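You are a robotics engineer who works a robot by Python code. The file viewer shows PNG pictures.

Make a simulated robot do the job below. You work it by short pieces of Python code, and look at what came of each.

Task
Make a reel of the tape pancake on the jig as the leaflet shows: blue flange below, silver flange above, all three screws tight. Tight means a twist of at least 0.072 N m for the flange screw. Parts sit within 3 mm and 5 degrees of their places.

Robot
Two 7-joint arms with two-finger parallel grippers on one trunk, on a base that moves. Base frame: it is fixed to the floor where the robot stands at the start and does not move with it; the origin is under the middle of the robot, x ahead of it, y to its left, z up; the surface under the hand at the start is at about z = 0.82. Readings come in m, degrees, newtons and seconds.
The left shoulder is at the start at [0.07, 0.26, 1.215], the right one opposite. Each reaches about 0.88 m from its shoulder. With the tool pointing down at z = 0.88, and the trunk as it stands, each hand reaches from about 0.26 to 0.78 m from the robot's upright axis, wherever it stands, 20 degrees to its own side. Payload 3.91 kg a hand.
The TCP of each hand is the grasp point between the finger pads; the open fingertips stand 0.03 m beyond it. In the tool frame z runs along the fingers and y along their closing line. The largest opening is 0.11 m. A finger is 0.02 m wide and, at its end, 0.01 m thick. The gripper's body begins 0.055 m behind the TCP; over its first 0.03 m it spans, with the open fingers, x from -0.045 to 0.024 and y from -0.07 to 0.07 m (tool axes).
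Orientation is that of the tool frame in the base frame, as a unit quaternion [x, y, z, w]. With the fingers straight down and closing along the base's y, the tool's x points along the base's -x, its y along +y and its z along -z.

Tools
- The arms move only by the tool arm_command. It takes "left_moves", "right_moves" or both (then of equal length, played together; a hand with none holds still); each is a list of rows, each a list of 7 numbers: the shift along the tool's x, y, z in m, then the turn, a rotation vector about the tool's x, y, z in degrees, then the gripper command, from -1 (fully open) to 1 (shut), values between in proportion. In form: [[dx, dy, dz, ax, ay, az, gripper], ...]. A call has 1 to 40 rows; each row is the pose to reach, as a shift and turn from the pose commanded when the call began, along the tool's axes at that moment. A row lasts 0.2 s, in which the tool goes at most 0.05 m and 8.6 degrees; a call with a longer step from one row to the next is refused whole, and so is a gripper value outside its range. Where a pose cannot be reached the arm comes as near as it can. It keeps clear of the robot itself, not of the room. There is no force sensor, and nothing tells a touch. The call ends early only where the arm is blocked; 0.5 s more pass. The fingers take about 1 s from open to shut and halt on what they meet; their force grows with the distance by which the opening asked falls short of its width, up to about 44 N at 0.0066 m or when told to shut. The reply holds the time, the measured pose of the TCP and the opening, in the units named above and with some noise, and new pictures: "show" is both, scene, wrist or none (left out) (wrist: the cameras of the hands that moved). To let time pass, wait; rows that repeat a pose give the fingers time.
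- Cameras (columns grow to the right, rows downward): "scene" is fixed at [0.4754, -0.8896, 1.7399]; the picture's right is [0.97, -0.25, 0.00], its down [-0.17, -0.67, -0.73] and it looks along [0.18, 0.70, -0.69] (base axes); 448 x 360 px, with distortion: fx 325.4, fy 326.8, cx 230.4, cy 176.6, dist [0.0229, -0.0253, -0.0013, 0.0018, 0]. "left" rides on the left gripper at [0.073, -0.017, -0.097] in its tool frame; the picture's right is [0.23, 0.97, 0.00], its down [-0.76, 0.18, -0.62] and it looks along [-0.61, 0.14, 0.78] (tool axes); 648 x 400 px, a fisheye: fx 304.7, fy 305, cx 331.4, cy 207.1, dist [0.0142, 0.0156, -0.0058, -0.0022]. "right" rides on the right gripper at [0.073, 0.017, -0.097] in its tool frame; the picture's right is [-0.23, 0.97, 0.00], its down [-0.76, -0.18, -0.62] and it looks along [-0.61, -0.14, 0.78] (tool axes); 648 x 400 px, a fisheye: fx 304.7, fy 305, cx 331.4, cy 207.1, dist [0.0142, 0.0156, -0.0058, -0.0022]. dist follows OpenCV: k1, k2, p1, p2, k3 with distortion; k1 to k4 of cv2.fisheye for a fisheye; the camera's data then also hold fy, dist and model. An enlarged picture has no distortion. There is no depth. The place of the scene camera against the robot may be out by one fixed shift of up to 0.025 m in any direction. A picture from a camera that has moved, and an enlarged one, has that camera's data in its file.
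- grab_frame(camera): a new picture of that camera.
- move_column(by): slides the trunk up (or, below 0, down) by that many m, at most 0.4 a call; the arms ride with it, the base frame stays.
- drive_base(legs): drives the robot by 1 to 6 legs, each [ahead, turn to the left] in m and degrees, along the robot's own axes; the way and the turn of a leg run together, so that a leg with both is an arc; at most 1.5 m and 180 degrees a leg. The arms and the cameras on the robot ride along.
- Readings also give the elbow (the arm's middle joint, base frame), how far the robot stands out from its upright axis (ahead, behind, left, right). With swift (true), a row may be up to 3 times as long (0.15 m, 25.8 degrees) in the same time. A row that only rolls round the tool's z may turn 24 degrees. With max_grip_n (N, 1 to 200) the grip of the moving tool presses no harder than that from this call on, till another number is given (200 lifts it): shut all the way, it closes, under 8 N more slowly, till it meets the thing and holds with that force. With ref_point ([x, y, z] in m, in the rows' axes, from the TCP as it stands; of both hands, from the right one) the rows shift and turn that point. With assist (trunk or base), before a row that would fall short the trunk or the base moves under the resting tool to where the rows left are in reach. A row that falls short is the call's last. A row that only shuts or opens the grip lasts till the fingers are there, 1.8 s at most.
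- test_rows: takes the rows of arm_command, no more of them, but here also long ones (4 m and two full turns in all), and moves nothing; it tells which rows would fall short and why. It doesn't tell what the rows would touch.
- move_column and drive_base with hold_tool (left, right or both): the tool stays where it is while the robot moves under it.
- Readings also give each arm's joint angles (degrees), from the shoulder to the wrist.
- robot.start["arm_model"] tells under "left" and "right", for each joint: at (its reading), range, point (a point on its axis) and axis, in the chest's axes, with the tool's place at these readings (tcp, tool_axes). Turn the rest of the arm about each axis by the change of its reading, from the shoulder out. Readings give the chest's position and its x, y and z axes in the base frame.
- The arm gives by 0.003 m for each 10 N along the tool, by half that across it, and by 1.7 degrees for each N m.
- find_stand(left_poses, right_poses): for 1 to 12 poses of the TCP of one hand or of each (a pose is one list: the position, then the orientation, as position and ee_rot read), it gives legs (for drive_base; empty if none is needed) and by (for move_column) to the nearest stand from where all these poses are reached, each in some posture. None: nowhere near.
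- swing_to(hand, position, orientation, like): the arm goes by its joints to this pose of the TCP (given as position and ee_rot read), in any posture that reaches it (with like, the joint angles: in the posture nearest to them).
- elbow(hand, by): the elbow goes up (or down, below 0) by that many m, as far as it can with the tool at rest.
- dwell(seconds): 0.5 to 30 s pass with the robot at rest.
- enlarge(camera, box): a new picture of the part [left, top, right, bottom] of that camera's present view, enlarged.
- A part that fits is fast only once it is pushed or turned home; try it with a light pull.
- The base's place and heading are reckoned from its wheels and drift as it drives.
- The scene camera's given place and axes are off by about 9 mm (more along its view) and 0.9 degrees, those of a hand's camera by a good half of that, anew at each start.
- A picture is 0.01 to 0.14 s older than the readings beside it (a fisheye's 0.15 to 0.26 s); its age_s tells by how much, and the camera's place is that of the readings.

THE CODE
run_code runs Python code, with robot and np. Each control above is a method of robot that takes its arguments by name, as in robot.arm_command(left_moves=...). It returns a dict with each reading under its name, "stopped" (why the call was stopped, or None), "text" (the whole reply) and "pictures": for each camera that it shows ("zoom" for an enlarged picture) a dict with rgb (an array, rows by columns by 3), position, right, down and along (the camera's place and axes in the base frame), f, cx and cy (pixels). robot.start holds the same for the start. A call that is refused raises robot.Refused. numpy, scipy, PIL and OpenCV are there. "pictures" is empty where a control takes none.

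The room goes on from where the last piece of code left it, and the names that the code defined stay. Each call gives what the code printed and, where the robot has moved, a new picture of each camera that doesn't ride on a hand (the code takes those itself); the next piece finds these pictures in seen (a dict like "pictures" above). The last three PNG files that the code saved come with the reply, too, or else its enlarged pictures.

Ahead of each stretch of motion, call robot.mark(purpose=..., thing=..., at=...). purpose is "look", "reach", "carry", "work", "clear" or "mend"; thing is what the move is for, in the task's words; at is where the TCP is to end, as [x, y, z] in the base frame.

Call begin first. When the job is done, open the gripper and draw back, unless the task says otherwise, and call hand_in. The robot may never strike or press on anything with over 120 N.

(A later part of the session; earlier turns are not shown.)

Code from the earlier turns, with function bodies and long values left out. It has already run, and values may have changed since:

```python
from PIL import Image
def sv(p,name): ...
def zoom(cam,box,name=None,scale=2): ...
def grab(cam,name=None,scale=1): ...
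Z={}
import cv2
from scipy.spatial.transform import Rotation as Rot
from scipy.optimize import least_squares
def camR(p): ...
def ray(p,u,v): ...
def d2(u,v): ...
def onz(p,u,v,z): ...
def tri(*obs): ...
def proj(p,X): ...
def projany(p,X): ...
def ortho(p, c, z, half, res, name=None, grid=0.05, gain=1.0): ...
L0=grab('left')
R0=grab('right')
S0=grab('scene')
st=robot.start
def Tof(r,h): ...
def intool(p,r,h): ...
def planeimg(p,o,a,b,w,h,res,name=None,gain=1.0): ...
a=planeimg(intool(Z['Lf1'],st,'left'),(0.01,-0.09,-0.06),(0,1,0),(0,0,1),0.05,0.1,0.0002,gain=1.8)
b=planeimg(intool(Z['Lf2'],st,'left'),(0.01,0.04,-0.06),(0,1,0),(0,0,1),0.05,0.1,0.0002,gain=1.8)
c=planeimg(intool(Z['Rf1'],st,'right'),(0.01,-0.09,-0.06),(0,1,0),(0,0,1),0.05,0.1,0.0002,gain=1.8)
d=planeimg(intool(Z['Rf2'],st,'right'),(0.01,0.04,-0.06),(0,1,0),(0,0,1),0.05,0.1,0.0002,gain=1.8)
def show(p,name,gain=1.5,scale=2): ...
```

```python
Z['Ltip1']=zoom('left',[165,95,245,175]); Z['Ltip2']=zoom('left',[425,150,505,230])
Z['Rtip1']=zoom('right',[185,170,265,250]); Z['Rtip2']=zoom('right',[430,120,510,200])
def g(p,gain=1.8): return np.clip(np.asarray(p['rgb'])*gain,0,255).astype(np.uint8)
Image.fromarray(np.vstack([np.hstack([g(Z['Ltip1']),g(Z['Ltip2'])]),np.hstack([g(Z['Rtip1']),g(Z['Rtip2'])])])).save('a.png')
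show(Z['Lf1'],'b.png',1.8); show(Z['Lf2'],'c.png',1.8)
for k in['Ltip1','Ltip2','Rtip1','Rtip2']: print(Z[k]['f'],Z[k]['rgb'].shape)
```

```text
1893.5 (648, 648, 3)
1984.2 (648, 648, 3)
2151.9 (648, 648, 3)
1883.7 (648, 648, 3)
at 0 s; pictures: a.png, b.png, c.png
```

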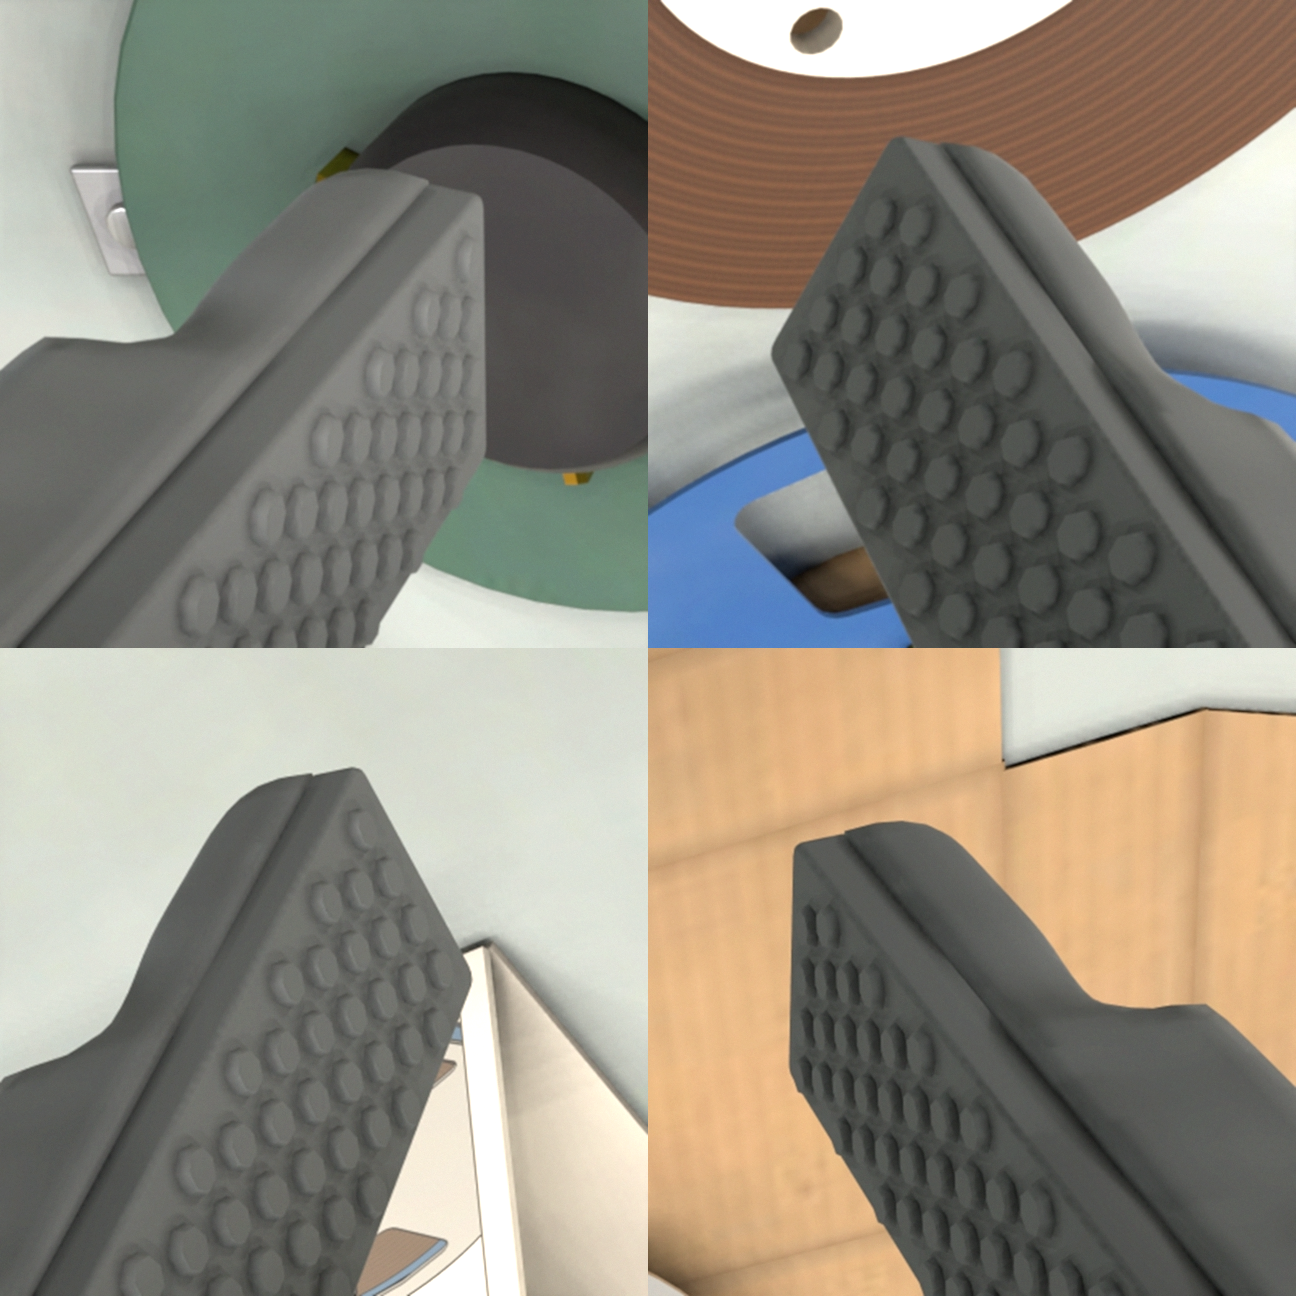

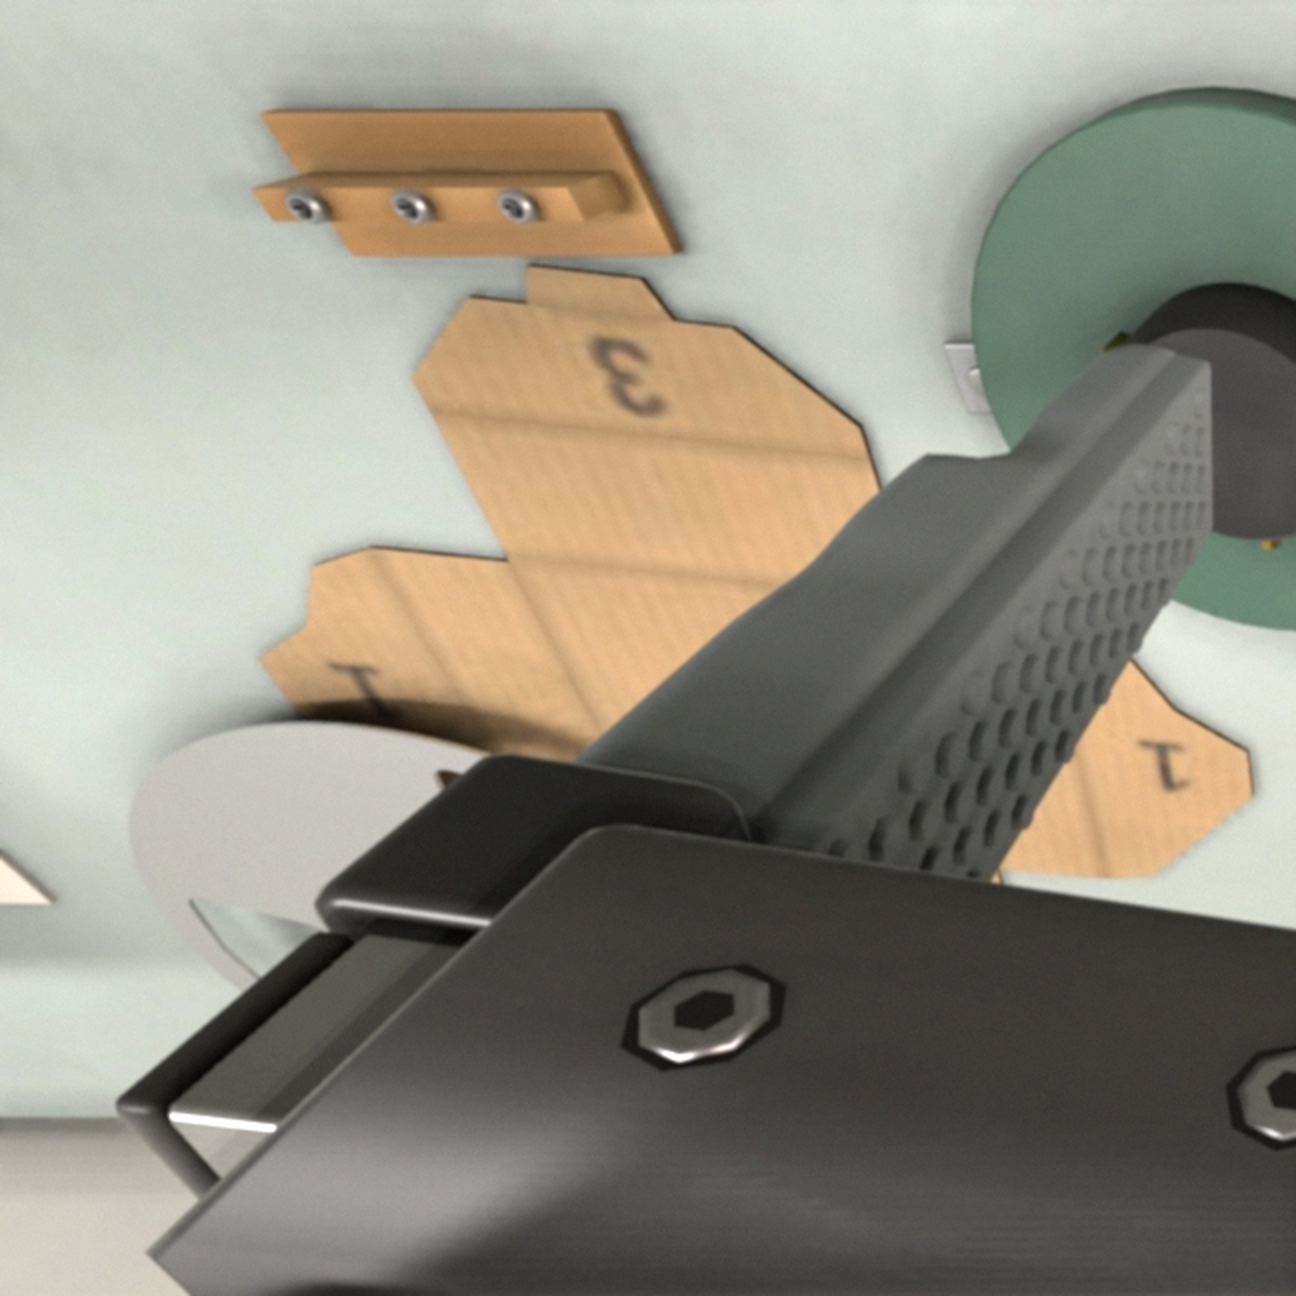

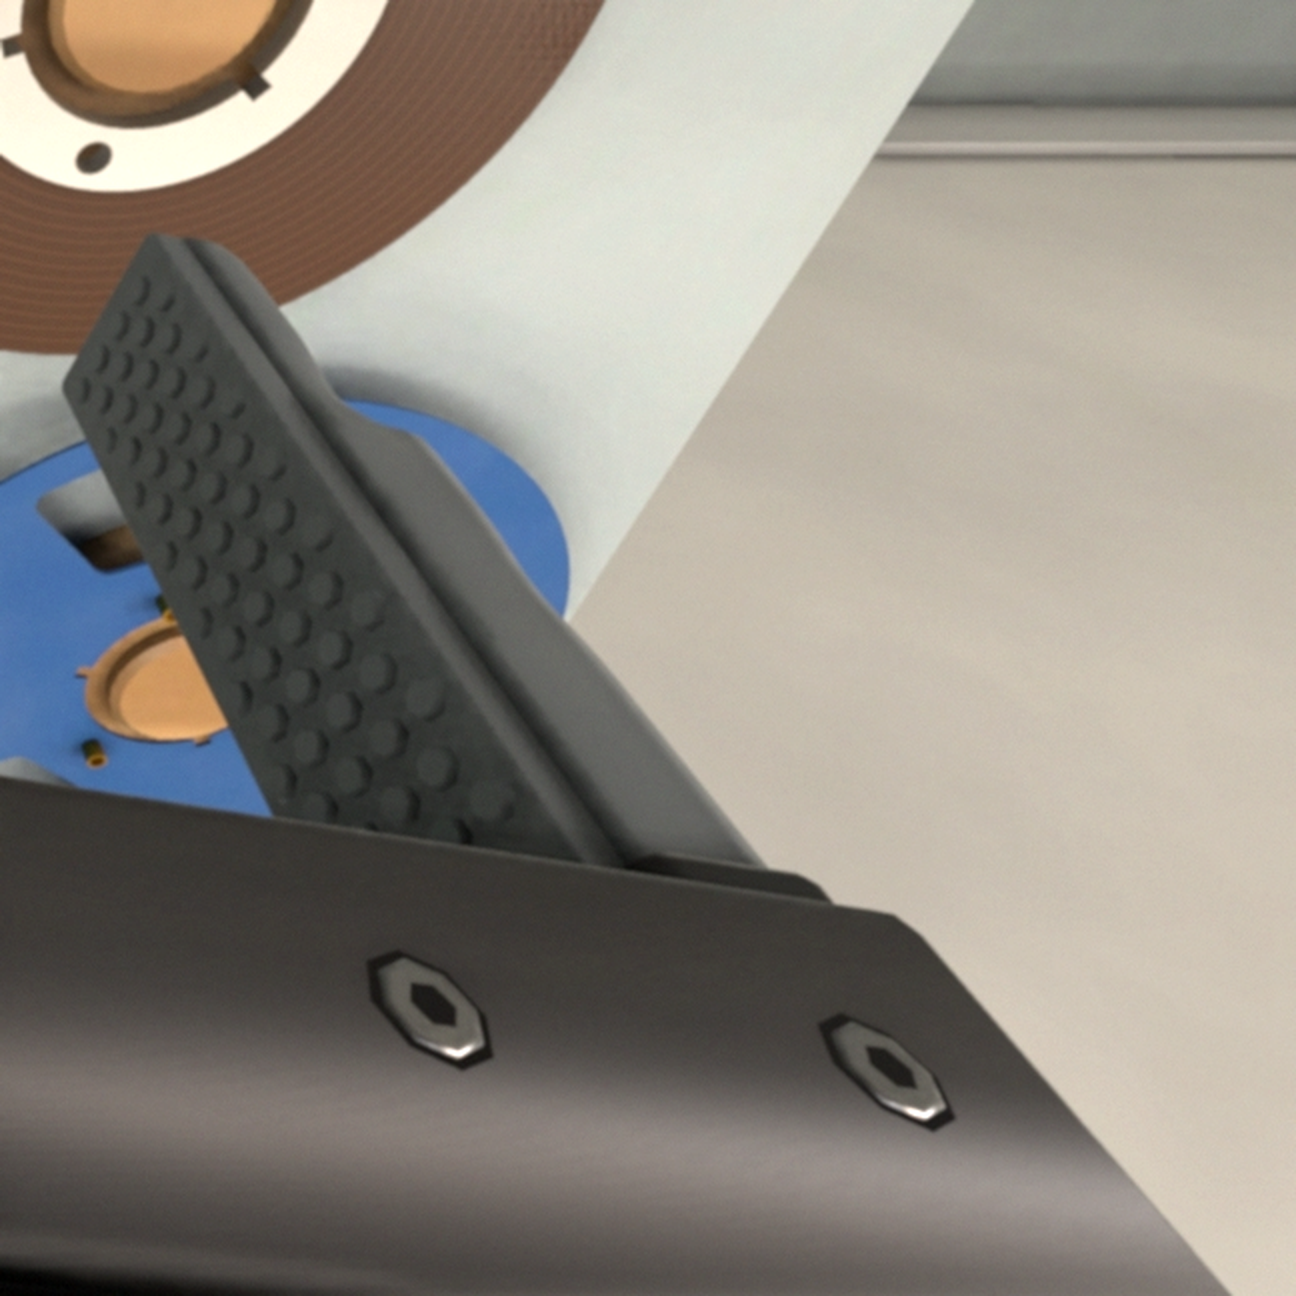

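```python
Z['Lb1']=zoom('left',[100,230,270,310]); Z['Rb1']=zoom('right',[130,300,240,360])
Image.fromarray(np.hstack([g(Z['Lb1']),g(Z['Rb1'])])).save('a.png')
rs=[robot.grab_frame(camera='left') for i in range(5)]
print(rs[0].keys())
for r in rs: print(r['pictures']['left']['position'],r['pictures']['left']['along'])
r=robot.test_rows(left_moves=[[0,0,0.05,0,0,0,-1]]); print(r['text'])
```

```text
dict_keys(['stopped', 'text', 'taken', 'pictures'])
[0.3847 0.4201 1.2223] [ 0.6057  0.141  -0.7832]
[0.3847 0.4201 1.2223] [ 0.6057  0.141  -0.7832]
[0.3847 0.4201 1.2223] [ 0.6057  0.141  -0.7832]
[0.3847 0.4201 1.2223] [ 0.6057  0.141  -0.7832]
[0.3847 0.4201 1.2223] [ 0.6057  0.141  -0.7832]
every row is in reach
at 0 s; pictures: scene, a.png
```

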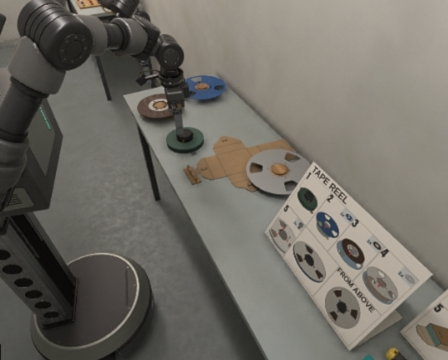

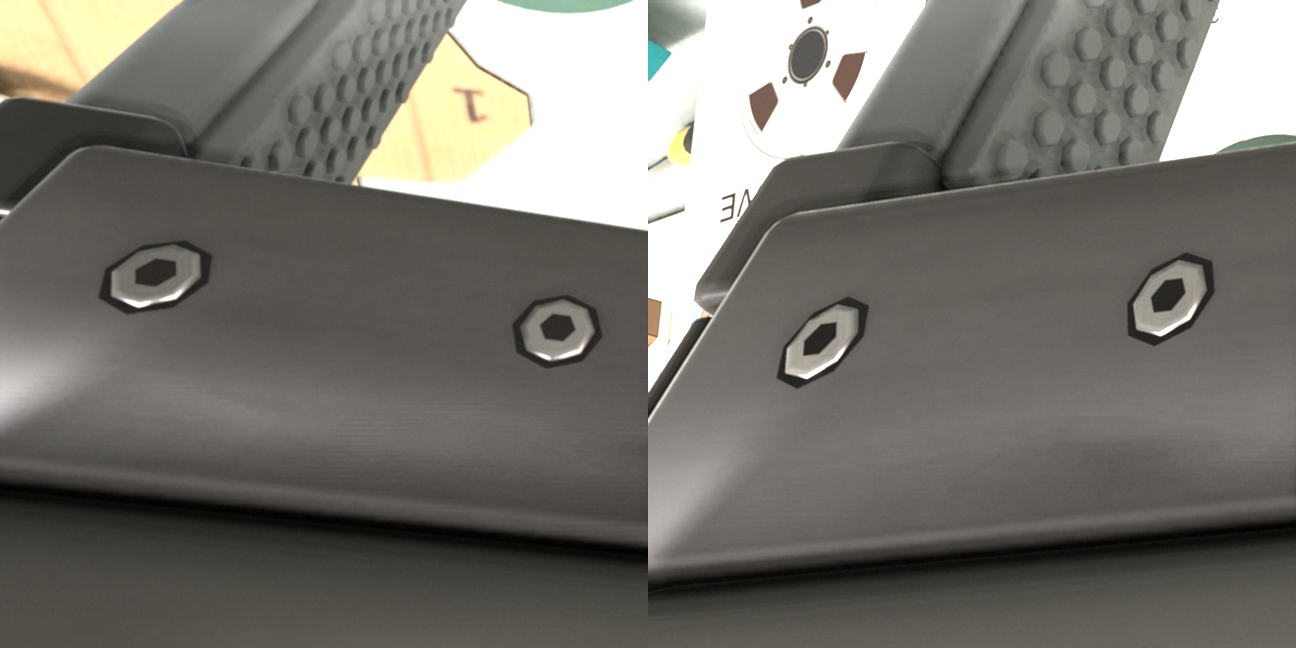

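```python
def mount(h):
    s=-1 if h=='left' else 1; az=np.radians(13.12); ti=np.radians(38.51)
    e=np.array([np.cos(az),s*np.sin(az),0]); al=-np.sin(ti)*e+np.cos(ti)*np.array([0,0,1.]); ri=np.array([-s*np.sin(az),np.cos(az),0]); 
    return 0.075*e+np.array([0,0,-0.097]),np.array([ri,np.cross(al,ri),al]).T
MP={h:mount(h) for h in('left','right')}
for k in Z: Z[k]['cam']={'L':'left','R':'right','S':'scene'}[k[0]]
L0['cam']='left';R0['cam']='right';S0['cam']='scene'
def toolpose(p):
    pm,Rm=MP[p['cam']]; R=camR(p)@Rm.T; return np.array(p['position'])-R@pm,R
COR={c:np.zeros(6) for c in('left','right','scene')}  # shift (tool axes; base for scene), turn
def fix(p,cor=None,tool=False):
    c=(cor or COR)[p['cam']]; q=dict(p); dR=Rot.from_rotvec(c[3:]).as_matrix()
    if p['cam']=='scene': pos=np.array(p['position'])+c[:3]; R=dR@camR(p)
    else:
        pm,Rm=MP[p['cam']]; t,Rt=(np.zeros(3),np.eye(3)) if tool else toolpose(p)
        pos=t+Rt@(pm+c[:3]); R=Rt@dR@Rm
    q['position']=pos;q['right'],q['down'],q['along']=R.T; return q
print(toolpose(L0),toolpose(R0))
tips=[('Ltip1',(483,197),1,-1),('Ltip1',(486,455),-1,-1),('Ltip2',(252,135),1,1),('Ltip2',(122,353),-1,1),
      ('Rtip1',(360,118),1,-1),('Rtip1',(473,332),-1,-1),('Rtip2',(146,195),1,1),('Rtip2',(142,427),-1,1)]
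bs=[('Lb1',(155.5,271.5),-1,1),('Lb1',(557,326.5),-1,0),('Lf2',d2(433,1004),1,0),('Lf2',d2(891,1069),1,1),
    ('Rb1',(819.5-648,338.5),-1,1),('Rb1',(1168-648,293.5),-1,0),('Rf2',d2(63,1195),1,0),('Rf2',d2(662,1119),1,1)]
W={'keyB':[('Rjig',d2(440,797)),('Sjig',d2(248,202))],
 'keyC':[('Rjig',d2(748,650)),('Ljig',d2(832,708))],
 'bolt':[('Rjig',d2(124,958)),('Sjig',d2(353,333))],
 's0':[('Rscr',d2(379,902)),('Lscr',d2(457,745)),('Sjig',d2(366,564))],
 's1':[('Rscr',d2(589,797)),('Lscr',d2(605,744)),('Sjig',d2(336,518))],
 's2':[('Rscr',d2(811,688)),('Lscr',d2(755,743)),('Sjig',d2(308,472))],
 'c1':[('Rscr',d2(1218,992)),('Lscr',d2(1236,1050)),('Sjig',d2(437,391))],
 'c2':[('Rscr',d2(447,1047)),('Lscr',d2(692,871)),('Sjig',d2(444,579))],
 'r1':[('Rscr',d2(177,791)),('Lscr',d2(404,614)),('Sjig',d2(343,658))],
 'c3':[('Rf2',d2(632,283)),('Lf1',d2(1250,750)),('Sjig',d2(629,172))],
 'c4':[('Rsil',d2(234,241)),('Lf1',d2(259,658)),('Ssil',d2(135,569))],
 'tabc':[('Rjig',d2(934,537)),('Ljig',d2(1261,674))],
 'tabd':[('Rjig',d2(82,933)),('Ljig',d2(160,676)),('Sjig',d2(339,360))],
 'ph1':[('Lpan',d2(413,692)),('Sfar',d2(225,459))],'ph2':[('Lpan',d2(752,756)),('Sfar',d2(206,389))],
 'bp1':[('Lblue',d2(450,857)),('Sfar',d2(686,258))],
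 'sh1':[('Rsil',d2(640,545)),('Ssil',d2(312,317))],'sh2':[('Rsil',d2(409,729)),('Ssil',d2(508,411))],'sh3':[('Rsil',d2(716,762)),('Ssil',d2(511,260))]}
names=list(W)
def unpack(x): return {'left':x[0:6],'right':x[6:12],'scene':x[12:18]}
def resid(x):
    cor=unpack(x); w,xb,zb,y0,y1=x[18:23]; P=x[23:].reshape(-1,3); out=[]
    F={k:fix(Z[k],cor) for k in Z}; FT={k:fix(Z[k],cor,True) for k in Z if k[0]!='S'}
    for k,uv,sx,sy in tips: out+=list((proj(FT[k],[sx*w,sy*0.055,0.03])-uv)/Z[k]['f']/0.002)
    for k,uv,sy,i in bs: out+=list((proj(FT[k],[xb,sy*(y0,y1)[i],zb])-uv)/Z[k]['f']/0.001)
    for n,X in zip(names,P):
        for k,uv in W[n]: out+=list((proj(F[k],X)-uv)/Z[k]['f']/0.001)
    out+=list(x[0:3]/0.005)+list(x[3:6]/0.009)+list(x[6:9]/0.005)+list(x[9:12]/0.009)+list(x[12:15]/0.02)+list(x[15:18]/0.016)+[(w-0.01)/0.001,(xb-0.022)/0.003]
    return np.array(out)
x0=np.r_[np.zeros(18),0.01,0.022,-0.06,0.022,0.048,np.concatenate([tri(*[(Z[k],uv) for k,uv in W[n]])[0] for n in names])]
s=least_squares(resid,x0,x_scale=0.01)
COR=unpack(s.x.copy()); sd=np.sqrt(np.diag(np.linalg.inv(s.jac.T@s.jac)))
for i,c in enumerate(COR): print(c,COR[c][:3]*1000,np.degrees(COR[c][3:]),'sd',sd[6*i:6*i+3]*1000,np.degrees(sd[6*i+3:6*i+6]))
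print(s.x[18:23],s.cost); print(np.round(s.fun[:32],1))
for n,X in zip(names,s.x[23:].reshape(-1,3)): print(n,X)
```

```text
(array([0.4577, 0.4371, 1.1252]), array([[-1.    , -0.0004, -0.0008],
       [-0.0004,  1.    , -0.0008],
       [ 0.0008, -0.0008, -1.    ]])) (array([ 0.5275, -0.022 ,  1.1857]), array([[-1.    , -0.0004,  0.0011],
       [-0.0004,  1.    , -0.0009],
       [-0.0011, -0.0009, -1.    ]]))
left [-9.8109 -2.222   5.8021] [ 0.14   -0.2127  0.2644] sd [0.6342 0.1904 0.3991] [0.0513 0.2963 0.0586]
right [ 3.018  -1.9852  2.6171] [-0.0196  0.7279  0.1687] sd [0.6574 0.1715 0.4403] [0.0528 0.2849 0.0637]
scene [ 3.782   3.7683 -8.1815] [-0.0502  0.3335  0.039 ] sd [6.9904 5.0018 7.7795] [0.2306 0.4138 0.1613]
[ 0.0096  0.0227 -0.0626  0.0249  0.0454] 13.726980124631506
[ 0.1 -1.1 -0.  -0.1 -0.8 -0.2  0.3  0.  -0.3  0.4  0.1  0.  -0.   0.8 -0.   0.3 -0.3 -0.3  0.7  0.2 -0.1  0.8 -0.1 -0.5  0.1 -0.7 -0.3  0.5  0.5
 -0.4 -0.2  0.3]
keyB [0.5604 0.2847 0.8581]
keyC [0.544 0.349 0.86 ]
bolt [0.5927 0.227  0.8239]
s0 [0.5704 0.0583 0.8478]
s1 [0.5636 0.0875 0.8475]
s2 [0.5568 0.1171 0.8471]
c1 [0.6201 0.1848 0.8195]
c2 [0.602  0.071  0.8195]
r1 [0.5558 0.0351 0.823 ]
c3 [0.7334 0.3144 0.8175]
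c4 [ 0.7715 -0.0598  0.8198]
tabc [0.5368 0.42   0.8195]
tabd [0.5841 0.2161 0.819 ]
ph1 [0.4674 0.5673 0.8545]
ph2 [0.4631 0.6494 0.8543]
bp1 [0.7788 0.7371 0.853 ]
sh1 [0.8628 0.0208 0.8463]
sh2 [ 0.9135 -0.0441  0.8464]
sh3 [0.9447 0.0322 0.8457]
at 0 s; pictures: none, as the robot has not moved
```

```python
from scipy.ndimage import map_coordinates, gaussian_filter
def circ(c,r,a0=0,a1=360,n=120):
    a=np.radians(np.linspace(a0,a1,n)); return np.stack([c[0]+r*np.cos(a),c[1]+r*np.sin(a),np.full(n,c[2])],1)
def overlay(p,curves,name=None,gain=1.6,scale=2,crop=None):
    im=cv2.resize(g(p,gain),None,fx=scale,fy=scale,interpolation=cv2.INTER_CUBIC)
    cols=[(255,255,0),(0,255,255),(255,0,255),(0,255,0),(255,60,60)]
    for i,C in enumerate(curves):
        uv=(projany(p,np.atleast_2d(C))+0.5)*scale-0.5
        for q in uv:
            if np.all(np.abs(q)<1e4): cv2.circle(im,(int(round(q[0]*8)),int(round(q[1]*8))),8 if len(uv)>6 else 20,cols[i%5],-1,cv2.LINE_AA,3)
    if crop is not None: im=im[crop[1]:crop[3],crop[0]:crop[2]]
    if name: Image.fromarray(im).save(name)
    return im
def edges(p,C,rng=6,thr=1.0):
    # for each curve point the nearest strong edge along the picture normal
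    if '_s' not in p: p['_s']=gaussian_filter(np.log(np.asarray(p['rgb'],float)+12)*60,(0.8,0.8,0))
    uv=projany(p,C); t=np.gradient(uv,axis=0); t/=np.linalg.norm(t,axis=1)[:,None]+1e-12; nrm=np.stack([t[:,1],-t[:,0]],1)
    ss=np.arange(-rng-1,rng+1.01,0.25); H,Wd=p['_s'].shape[:2]
    pts=uv[:,None,:]+ss[None,:,None]*nrm[:,None,:]
    v=np.stack([map_coordinates(p['_s'][...,c],[pts[...,1],pts[...,0]],order=1,mode='nearest') for c in range(3)],-1)
    gr=np.linalg.norm(v[:,4:]-v[:,:-4],axis=2); sm=ss[2:-2]
    k=gr.argmax(1); ok=(gr.max(1)>thr)&(k>1)&(k<len(sm)-2)&(uv[:,0]>rng)&(uv[:,1]>rng)&(uv[:,0]<Wd-rng)&(uv[:,1]<H-rng)
    off=np.zeros(len(uv))
    for i in np.where(ok)[0]:
        a=max(k[i]-4,0);b=k[i]+5; w=np.clip(gr[i,a:b]-0.6*gr[i,k[i]],0,None); off[i]=(w*sm[a:b]).sum()/w.sum()
    return uv+off[:,None]*nrm,nrm,ok
def fitmodel(fn,x0,prior=None,rngs=(10,5,3,2),verbose=True,thr=1.0):
    # fn(x) -> list of (picture, curve points)
    x=np.array(x0,float)
    for rng in rngs:
        E=[edges(p,C,rng,thr) for p,C in fn(x)]
        def f(x):
            o=[((projany(p,C)-e)*n).sum(1)[ok] for (p,C),(e,n,ok) in zip(fn(x),E)]
            if prior: o.append(np.atleast_1d(prior(x)))
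            return np.concatenate(o)
        s=least_squares(f,x,loss='cauchy',f_scale=max(0.4,rng/6),x_scale=0.001); x=s.x
    if verbose: print('n',len(s.fun),'med',np.median(np.abs(s.fun)).round(2),'inl',(np.abs(s.fun)<0.7).mean().round(2))
    return x
F={k:fix(Z[k]) for k in Z}
def jigfn(x):
    cx,cy,zb,rb,zt,rt,rs=x; o=[]
    for k,arc in(('Ljig',(-20,270)),('Rjig',(0,360)),('Sjig',(120,400))):
        o.append((F[k],circ((cx,cy,zb),rb,*arc)))
    o+=[(F['Ljig'],circ((cx,cy,zt),rt,40,200)),(F['Rjig'],circ((cx,cy,zt),rt,150,340)),(F['Sjig'],circ((cx,cy,zt),rt,200,350))]
    o+=[(F['Ljig'],circ((cx,cy,zb),rs,80,210)),(F['Rjig'],circ((cx,cy,zb),rs,190,320)),(F['Sjig'],circ((cx,cy,zb),rs,190,340))]
    return o
xj=fitmodel(jigfn,[0.570,0.322,0.839,0.085,0.868,0.035,0.0378],rngs=(14,8,4,2)); print(xj)
cv=[circ((xj[0],xj[1],xj[2]),xj[3]),circ((xj[0],xj[1],xj[4]),xj[5]),circ((xj[0],xj[1],xj[2]),xj[6]),circ((xj[0],xj[1],0.819),xj[3])]
overlay(F['Ljig'],cv,'a.png');overlay(F['Rjig'],cv,'b.png');overlay(F['Sjig'],cv,'c.png',scale=3,crop=(50,50,750,600));
```

```text
n 1021 med 0.24 inl 0.86
[0.5715 0.3206 0.8406 0.0849 0.8683 0.033  0.0371]
at 0 s; pictures: a.png, b.png, c.png
```

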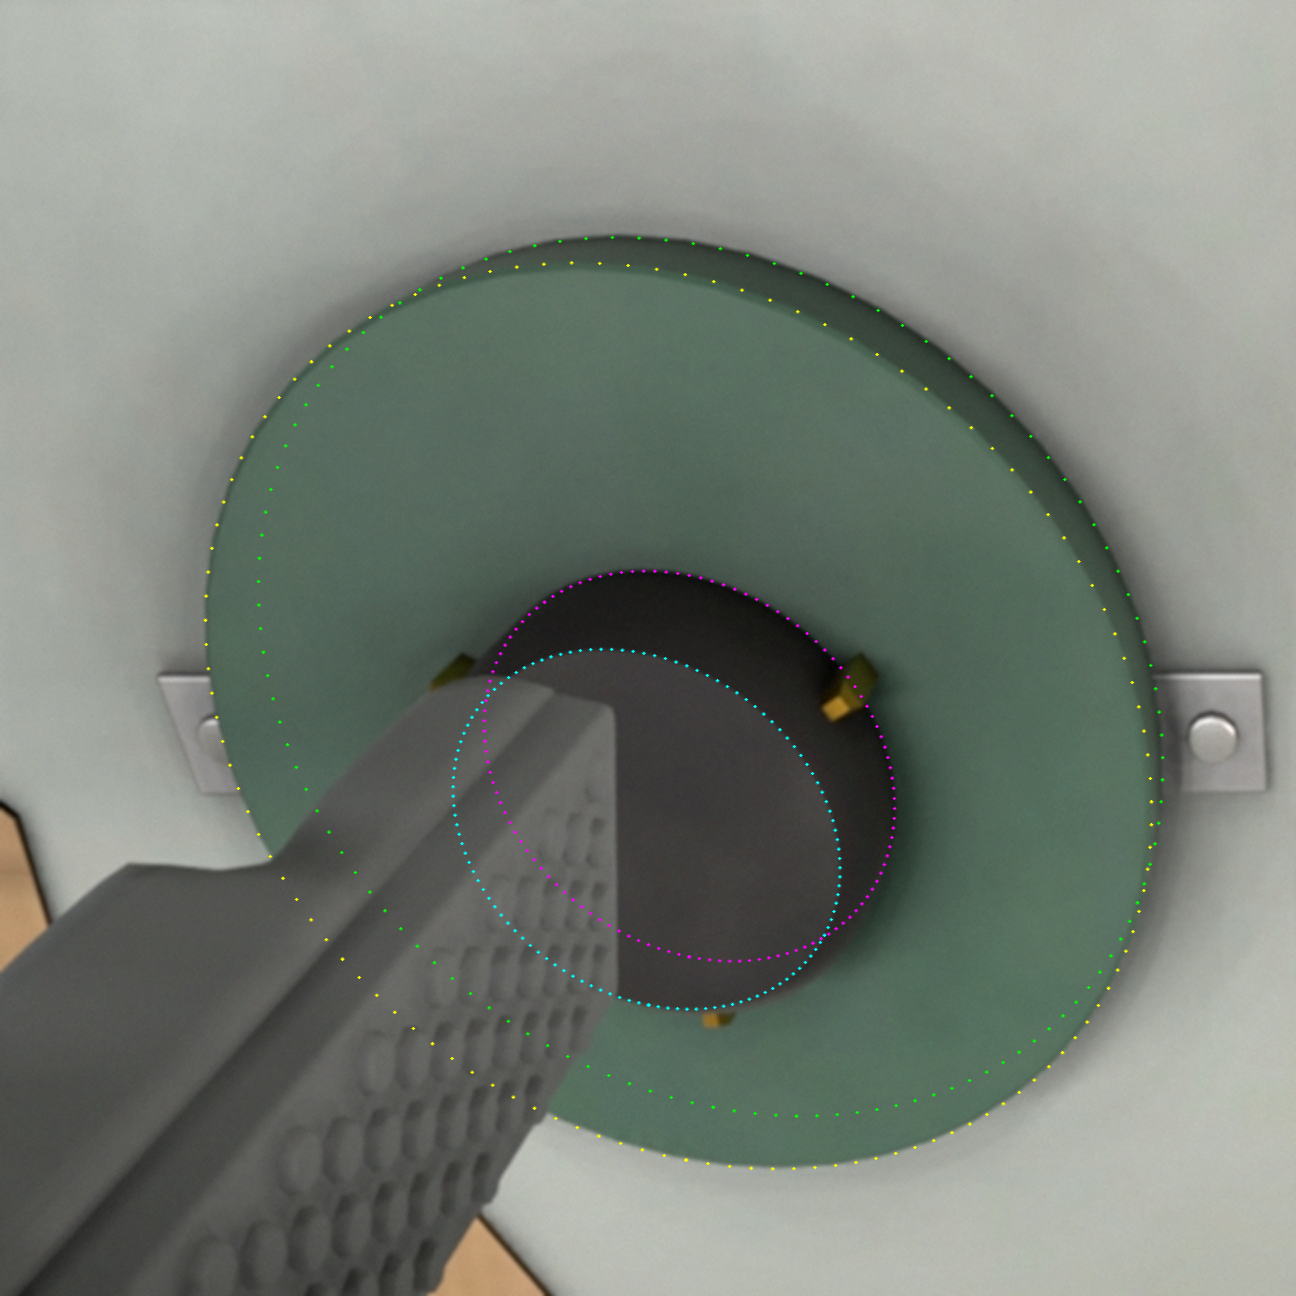

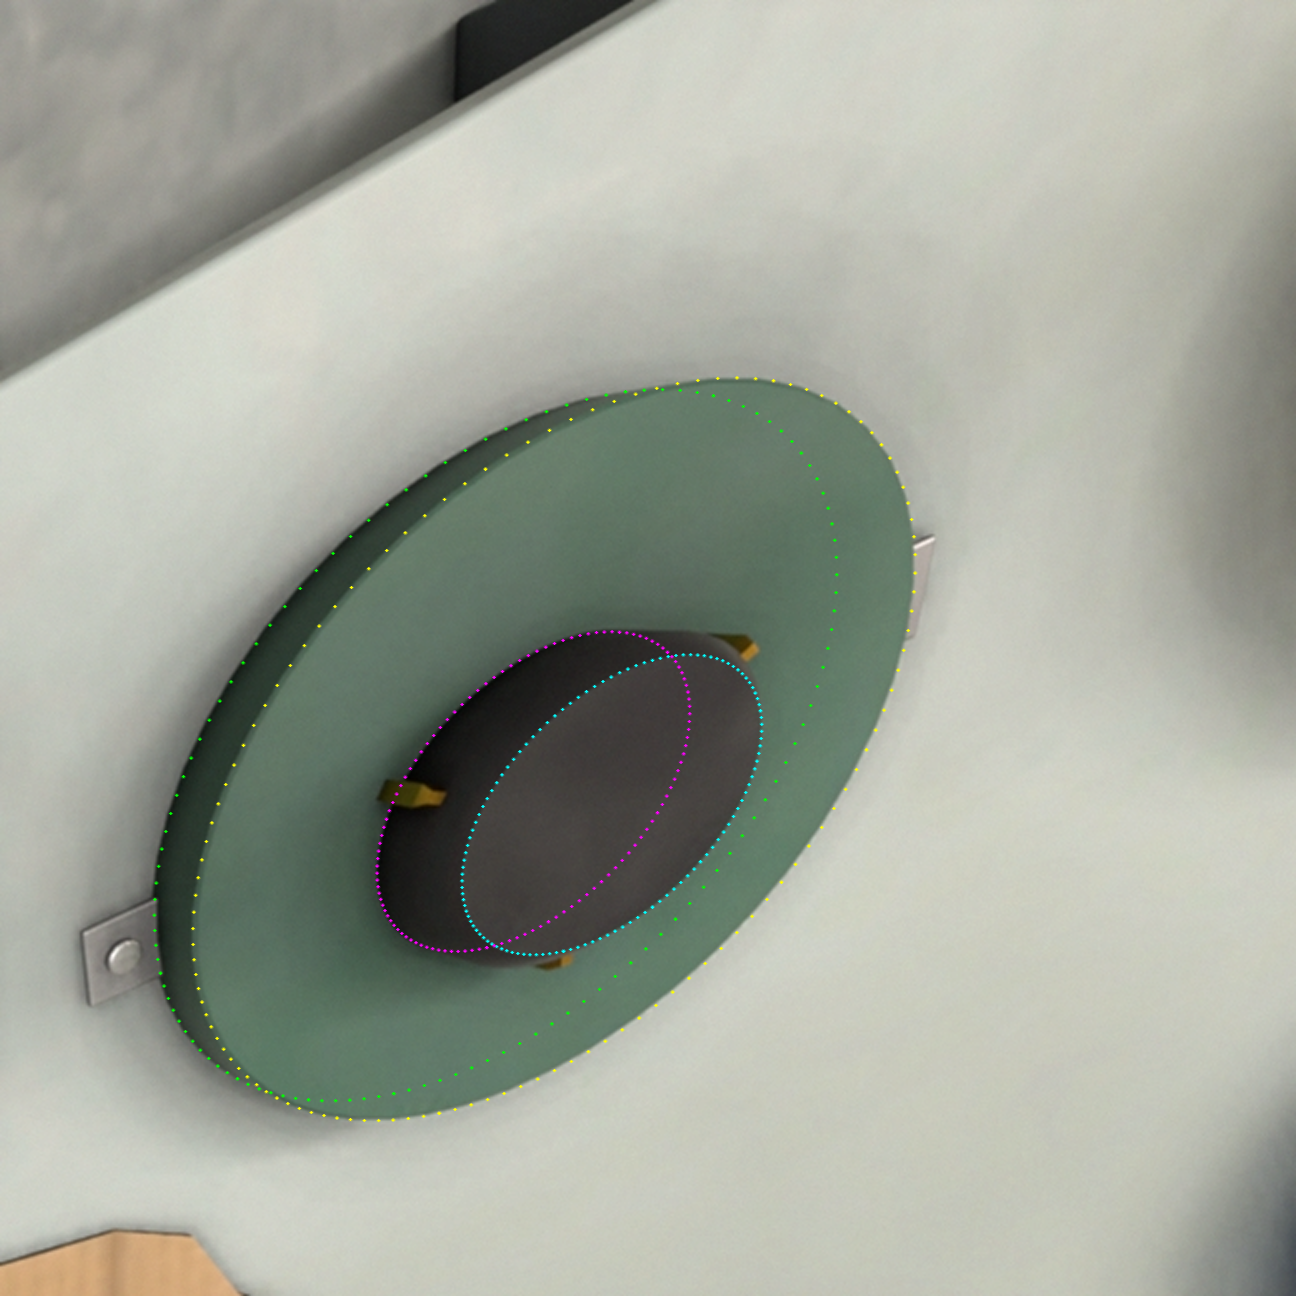

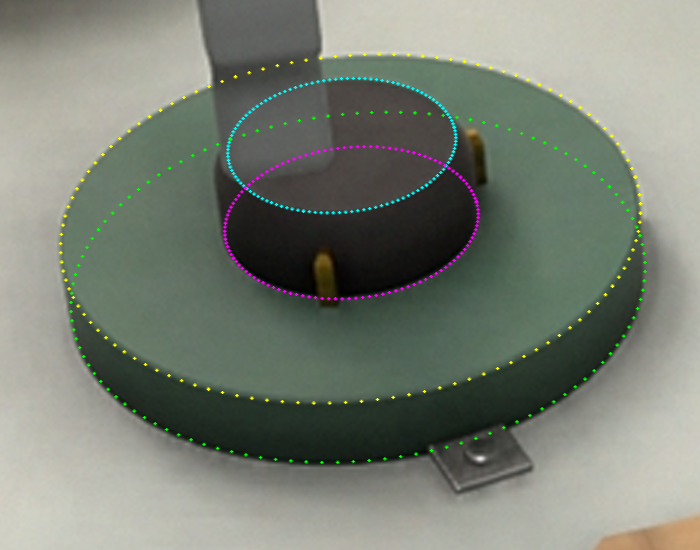

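```python
def rz(a):
    a=np.radians(a); return np.array([[np.cos(a),-np.sin(a),0],[np.sin(a),np.cos(a),0],[0,0,1]])
def seg(a,b,n=12): return np.linspace(np.array(a,float),np.array(b,float),n)
def flange_local(G):
    # origin: centre of the top face; x toward a window
    R,rb,rh,hh,wi,wo,hi,ho,wm=G; C={'rim':circ((0,0,0),R),'bore':circ((0,0,0),rb,n=90)}
    for k in range(3):
        M=rz(120*k).T
        C['hole%d'%k]=circ((rh,0,0),hh,n=24)@M
        C['wi%d'%k]=seg((wi,-hi*0.7,0),(wi,hi*0.7,0))@M
        for sgn in(1,-1):
            a=np.array([wi,sgn*hi,0]);b=np.array([wo,sgn*ho,0]);c=np.array([wm,0,0])
            C['ws%d%d'%(k,sgn)]=seg(a+(b-a)*0.15,a+(b-a)*0.8)@M
            C['wo%d%d'%(k,sgn)]=seg(b+(c-b)*0.3,b+(c-b)*0.9)@M
    return C
def place(C,c,yaw,tilt=(0,0)):
    M=Rot.from_rotvec([tilt[0],tilt[1],0]).as_matrix()@rz(yaw); return C@M.T+np.array(c)
G0=[0.1335,0.0385,0.0476,0.003,0.068,0.115,0.019,0.035,0.121]
def silfn(x):
    C=flange_local(x[4:]); return [(F[k],place(v,x[:3],x[3]*1000)) for k in('Rsil','Ssil') for v in C.values()]
xs_=fitmodel(silfn,[0.907,0.003,0.846,0.158]+G0,rngs=(10,6,4,2)); print(xs_[:3],xs_[3]*1000,xs_[4:]*1000)
cv=[np.vstack([place(v,xs_[:3],xs_[3]*1000) for v in flange_local(xs_[4:]).values()])]
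overlay(F['Rsil'],cv,'a.png')
def pan_local(G):
    R,rH,rb,rh,hh=G; C={'rim':circ((0,0,0),R),'hub':circ((0,0,0),rH),'bore':circ((0,0,0),rb,n=90)}
    for k in range(3): C['hole%d'%k]=circ((rh,0,0),hh,n=24)@rz(120*k).T
    return C
def panfn(x):
    C=pan_local(x[5:]); return [(F[k],place(v,x[:3]+np.array([0,0,-x[4] if n=='rim' else 0]),x[3]*1000)) for k in('Lpan','Sfar') for n,v in C.items()]
xp=fitmodel(panfn,[0.489,0.6095,0.8545,0.003,0.0,0.114,0.057,0.0385,0.0476,0.0045],rngs=(14,6,4,2),prior=lambda x:[(x[4]-0.0005)/0.0005]); print(xp[:3],xp[3]*1000,xp[4:]*1000)
cv=[np.vstack([place(v,xp[:3],xp[3]*1000) for v in pan_local(xp[5:]).values()])]
overlay(F['Lpan'],cv,'b.png')
def bluefn(x):
    C=flange_local(xs_[4:]); return [(F[k],place(v,x[:3],x[3]*1000)) for k in('Lblue','Lf2','Sfar') for n,v in C.items() if not n.startswith('hole')]
xb=fitmodel(bluefn,[0.735,0.754,0.846,-0.021],rngs=(14,8,4,2)); print(xb[:3],xb[3]*1000)
cv2_=[np.vstack([place(v,xb[:3],xb[3]*1000) for v in flange_local(xs_[4:]).values()])]
overlay(F['Sfar'],cv+cv2_,'c.png',scale=3);
```

```text
n 823 med 0.27 inl 0.82
[0.9066 0.0028 0.8464] 158.04848000893355 [133.5663  37.8795  47.4275   2.9503  68.1665 115.6311  18.3845  35.5683 120.6384]
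n 705 med 0.2 inl 0.93
[0.489  0.6096 0.8542] 3.031678834708654 [  1.668  115.009   57.3115  37.6607  47.5138   4.6652]
n 742 med 0.5 inl 0.59
[0.7339 0.7546 0.8442] -21.866584512876823
at 0 s; pictures: a.png, b.png, c.png
```

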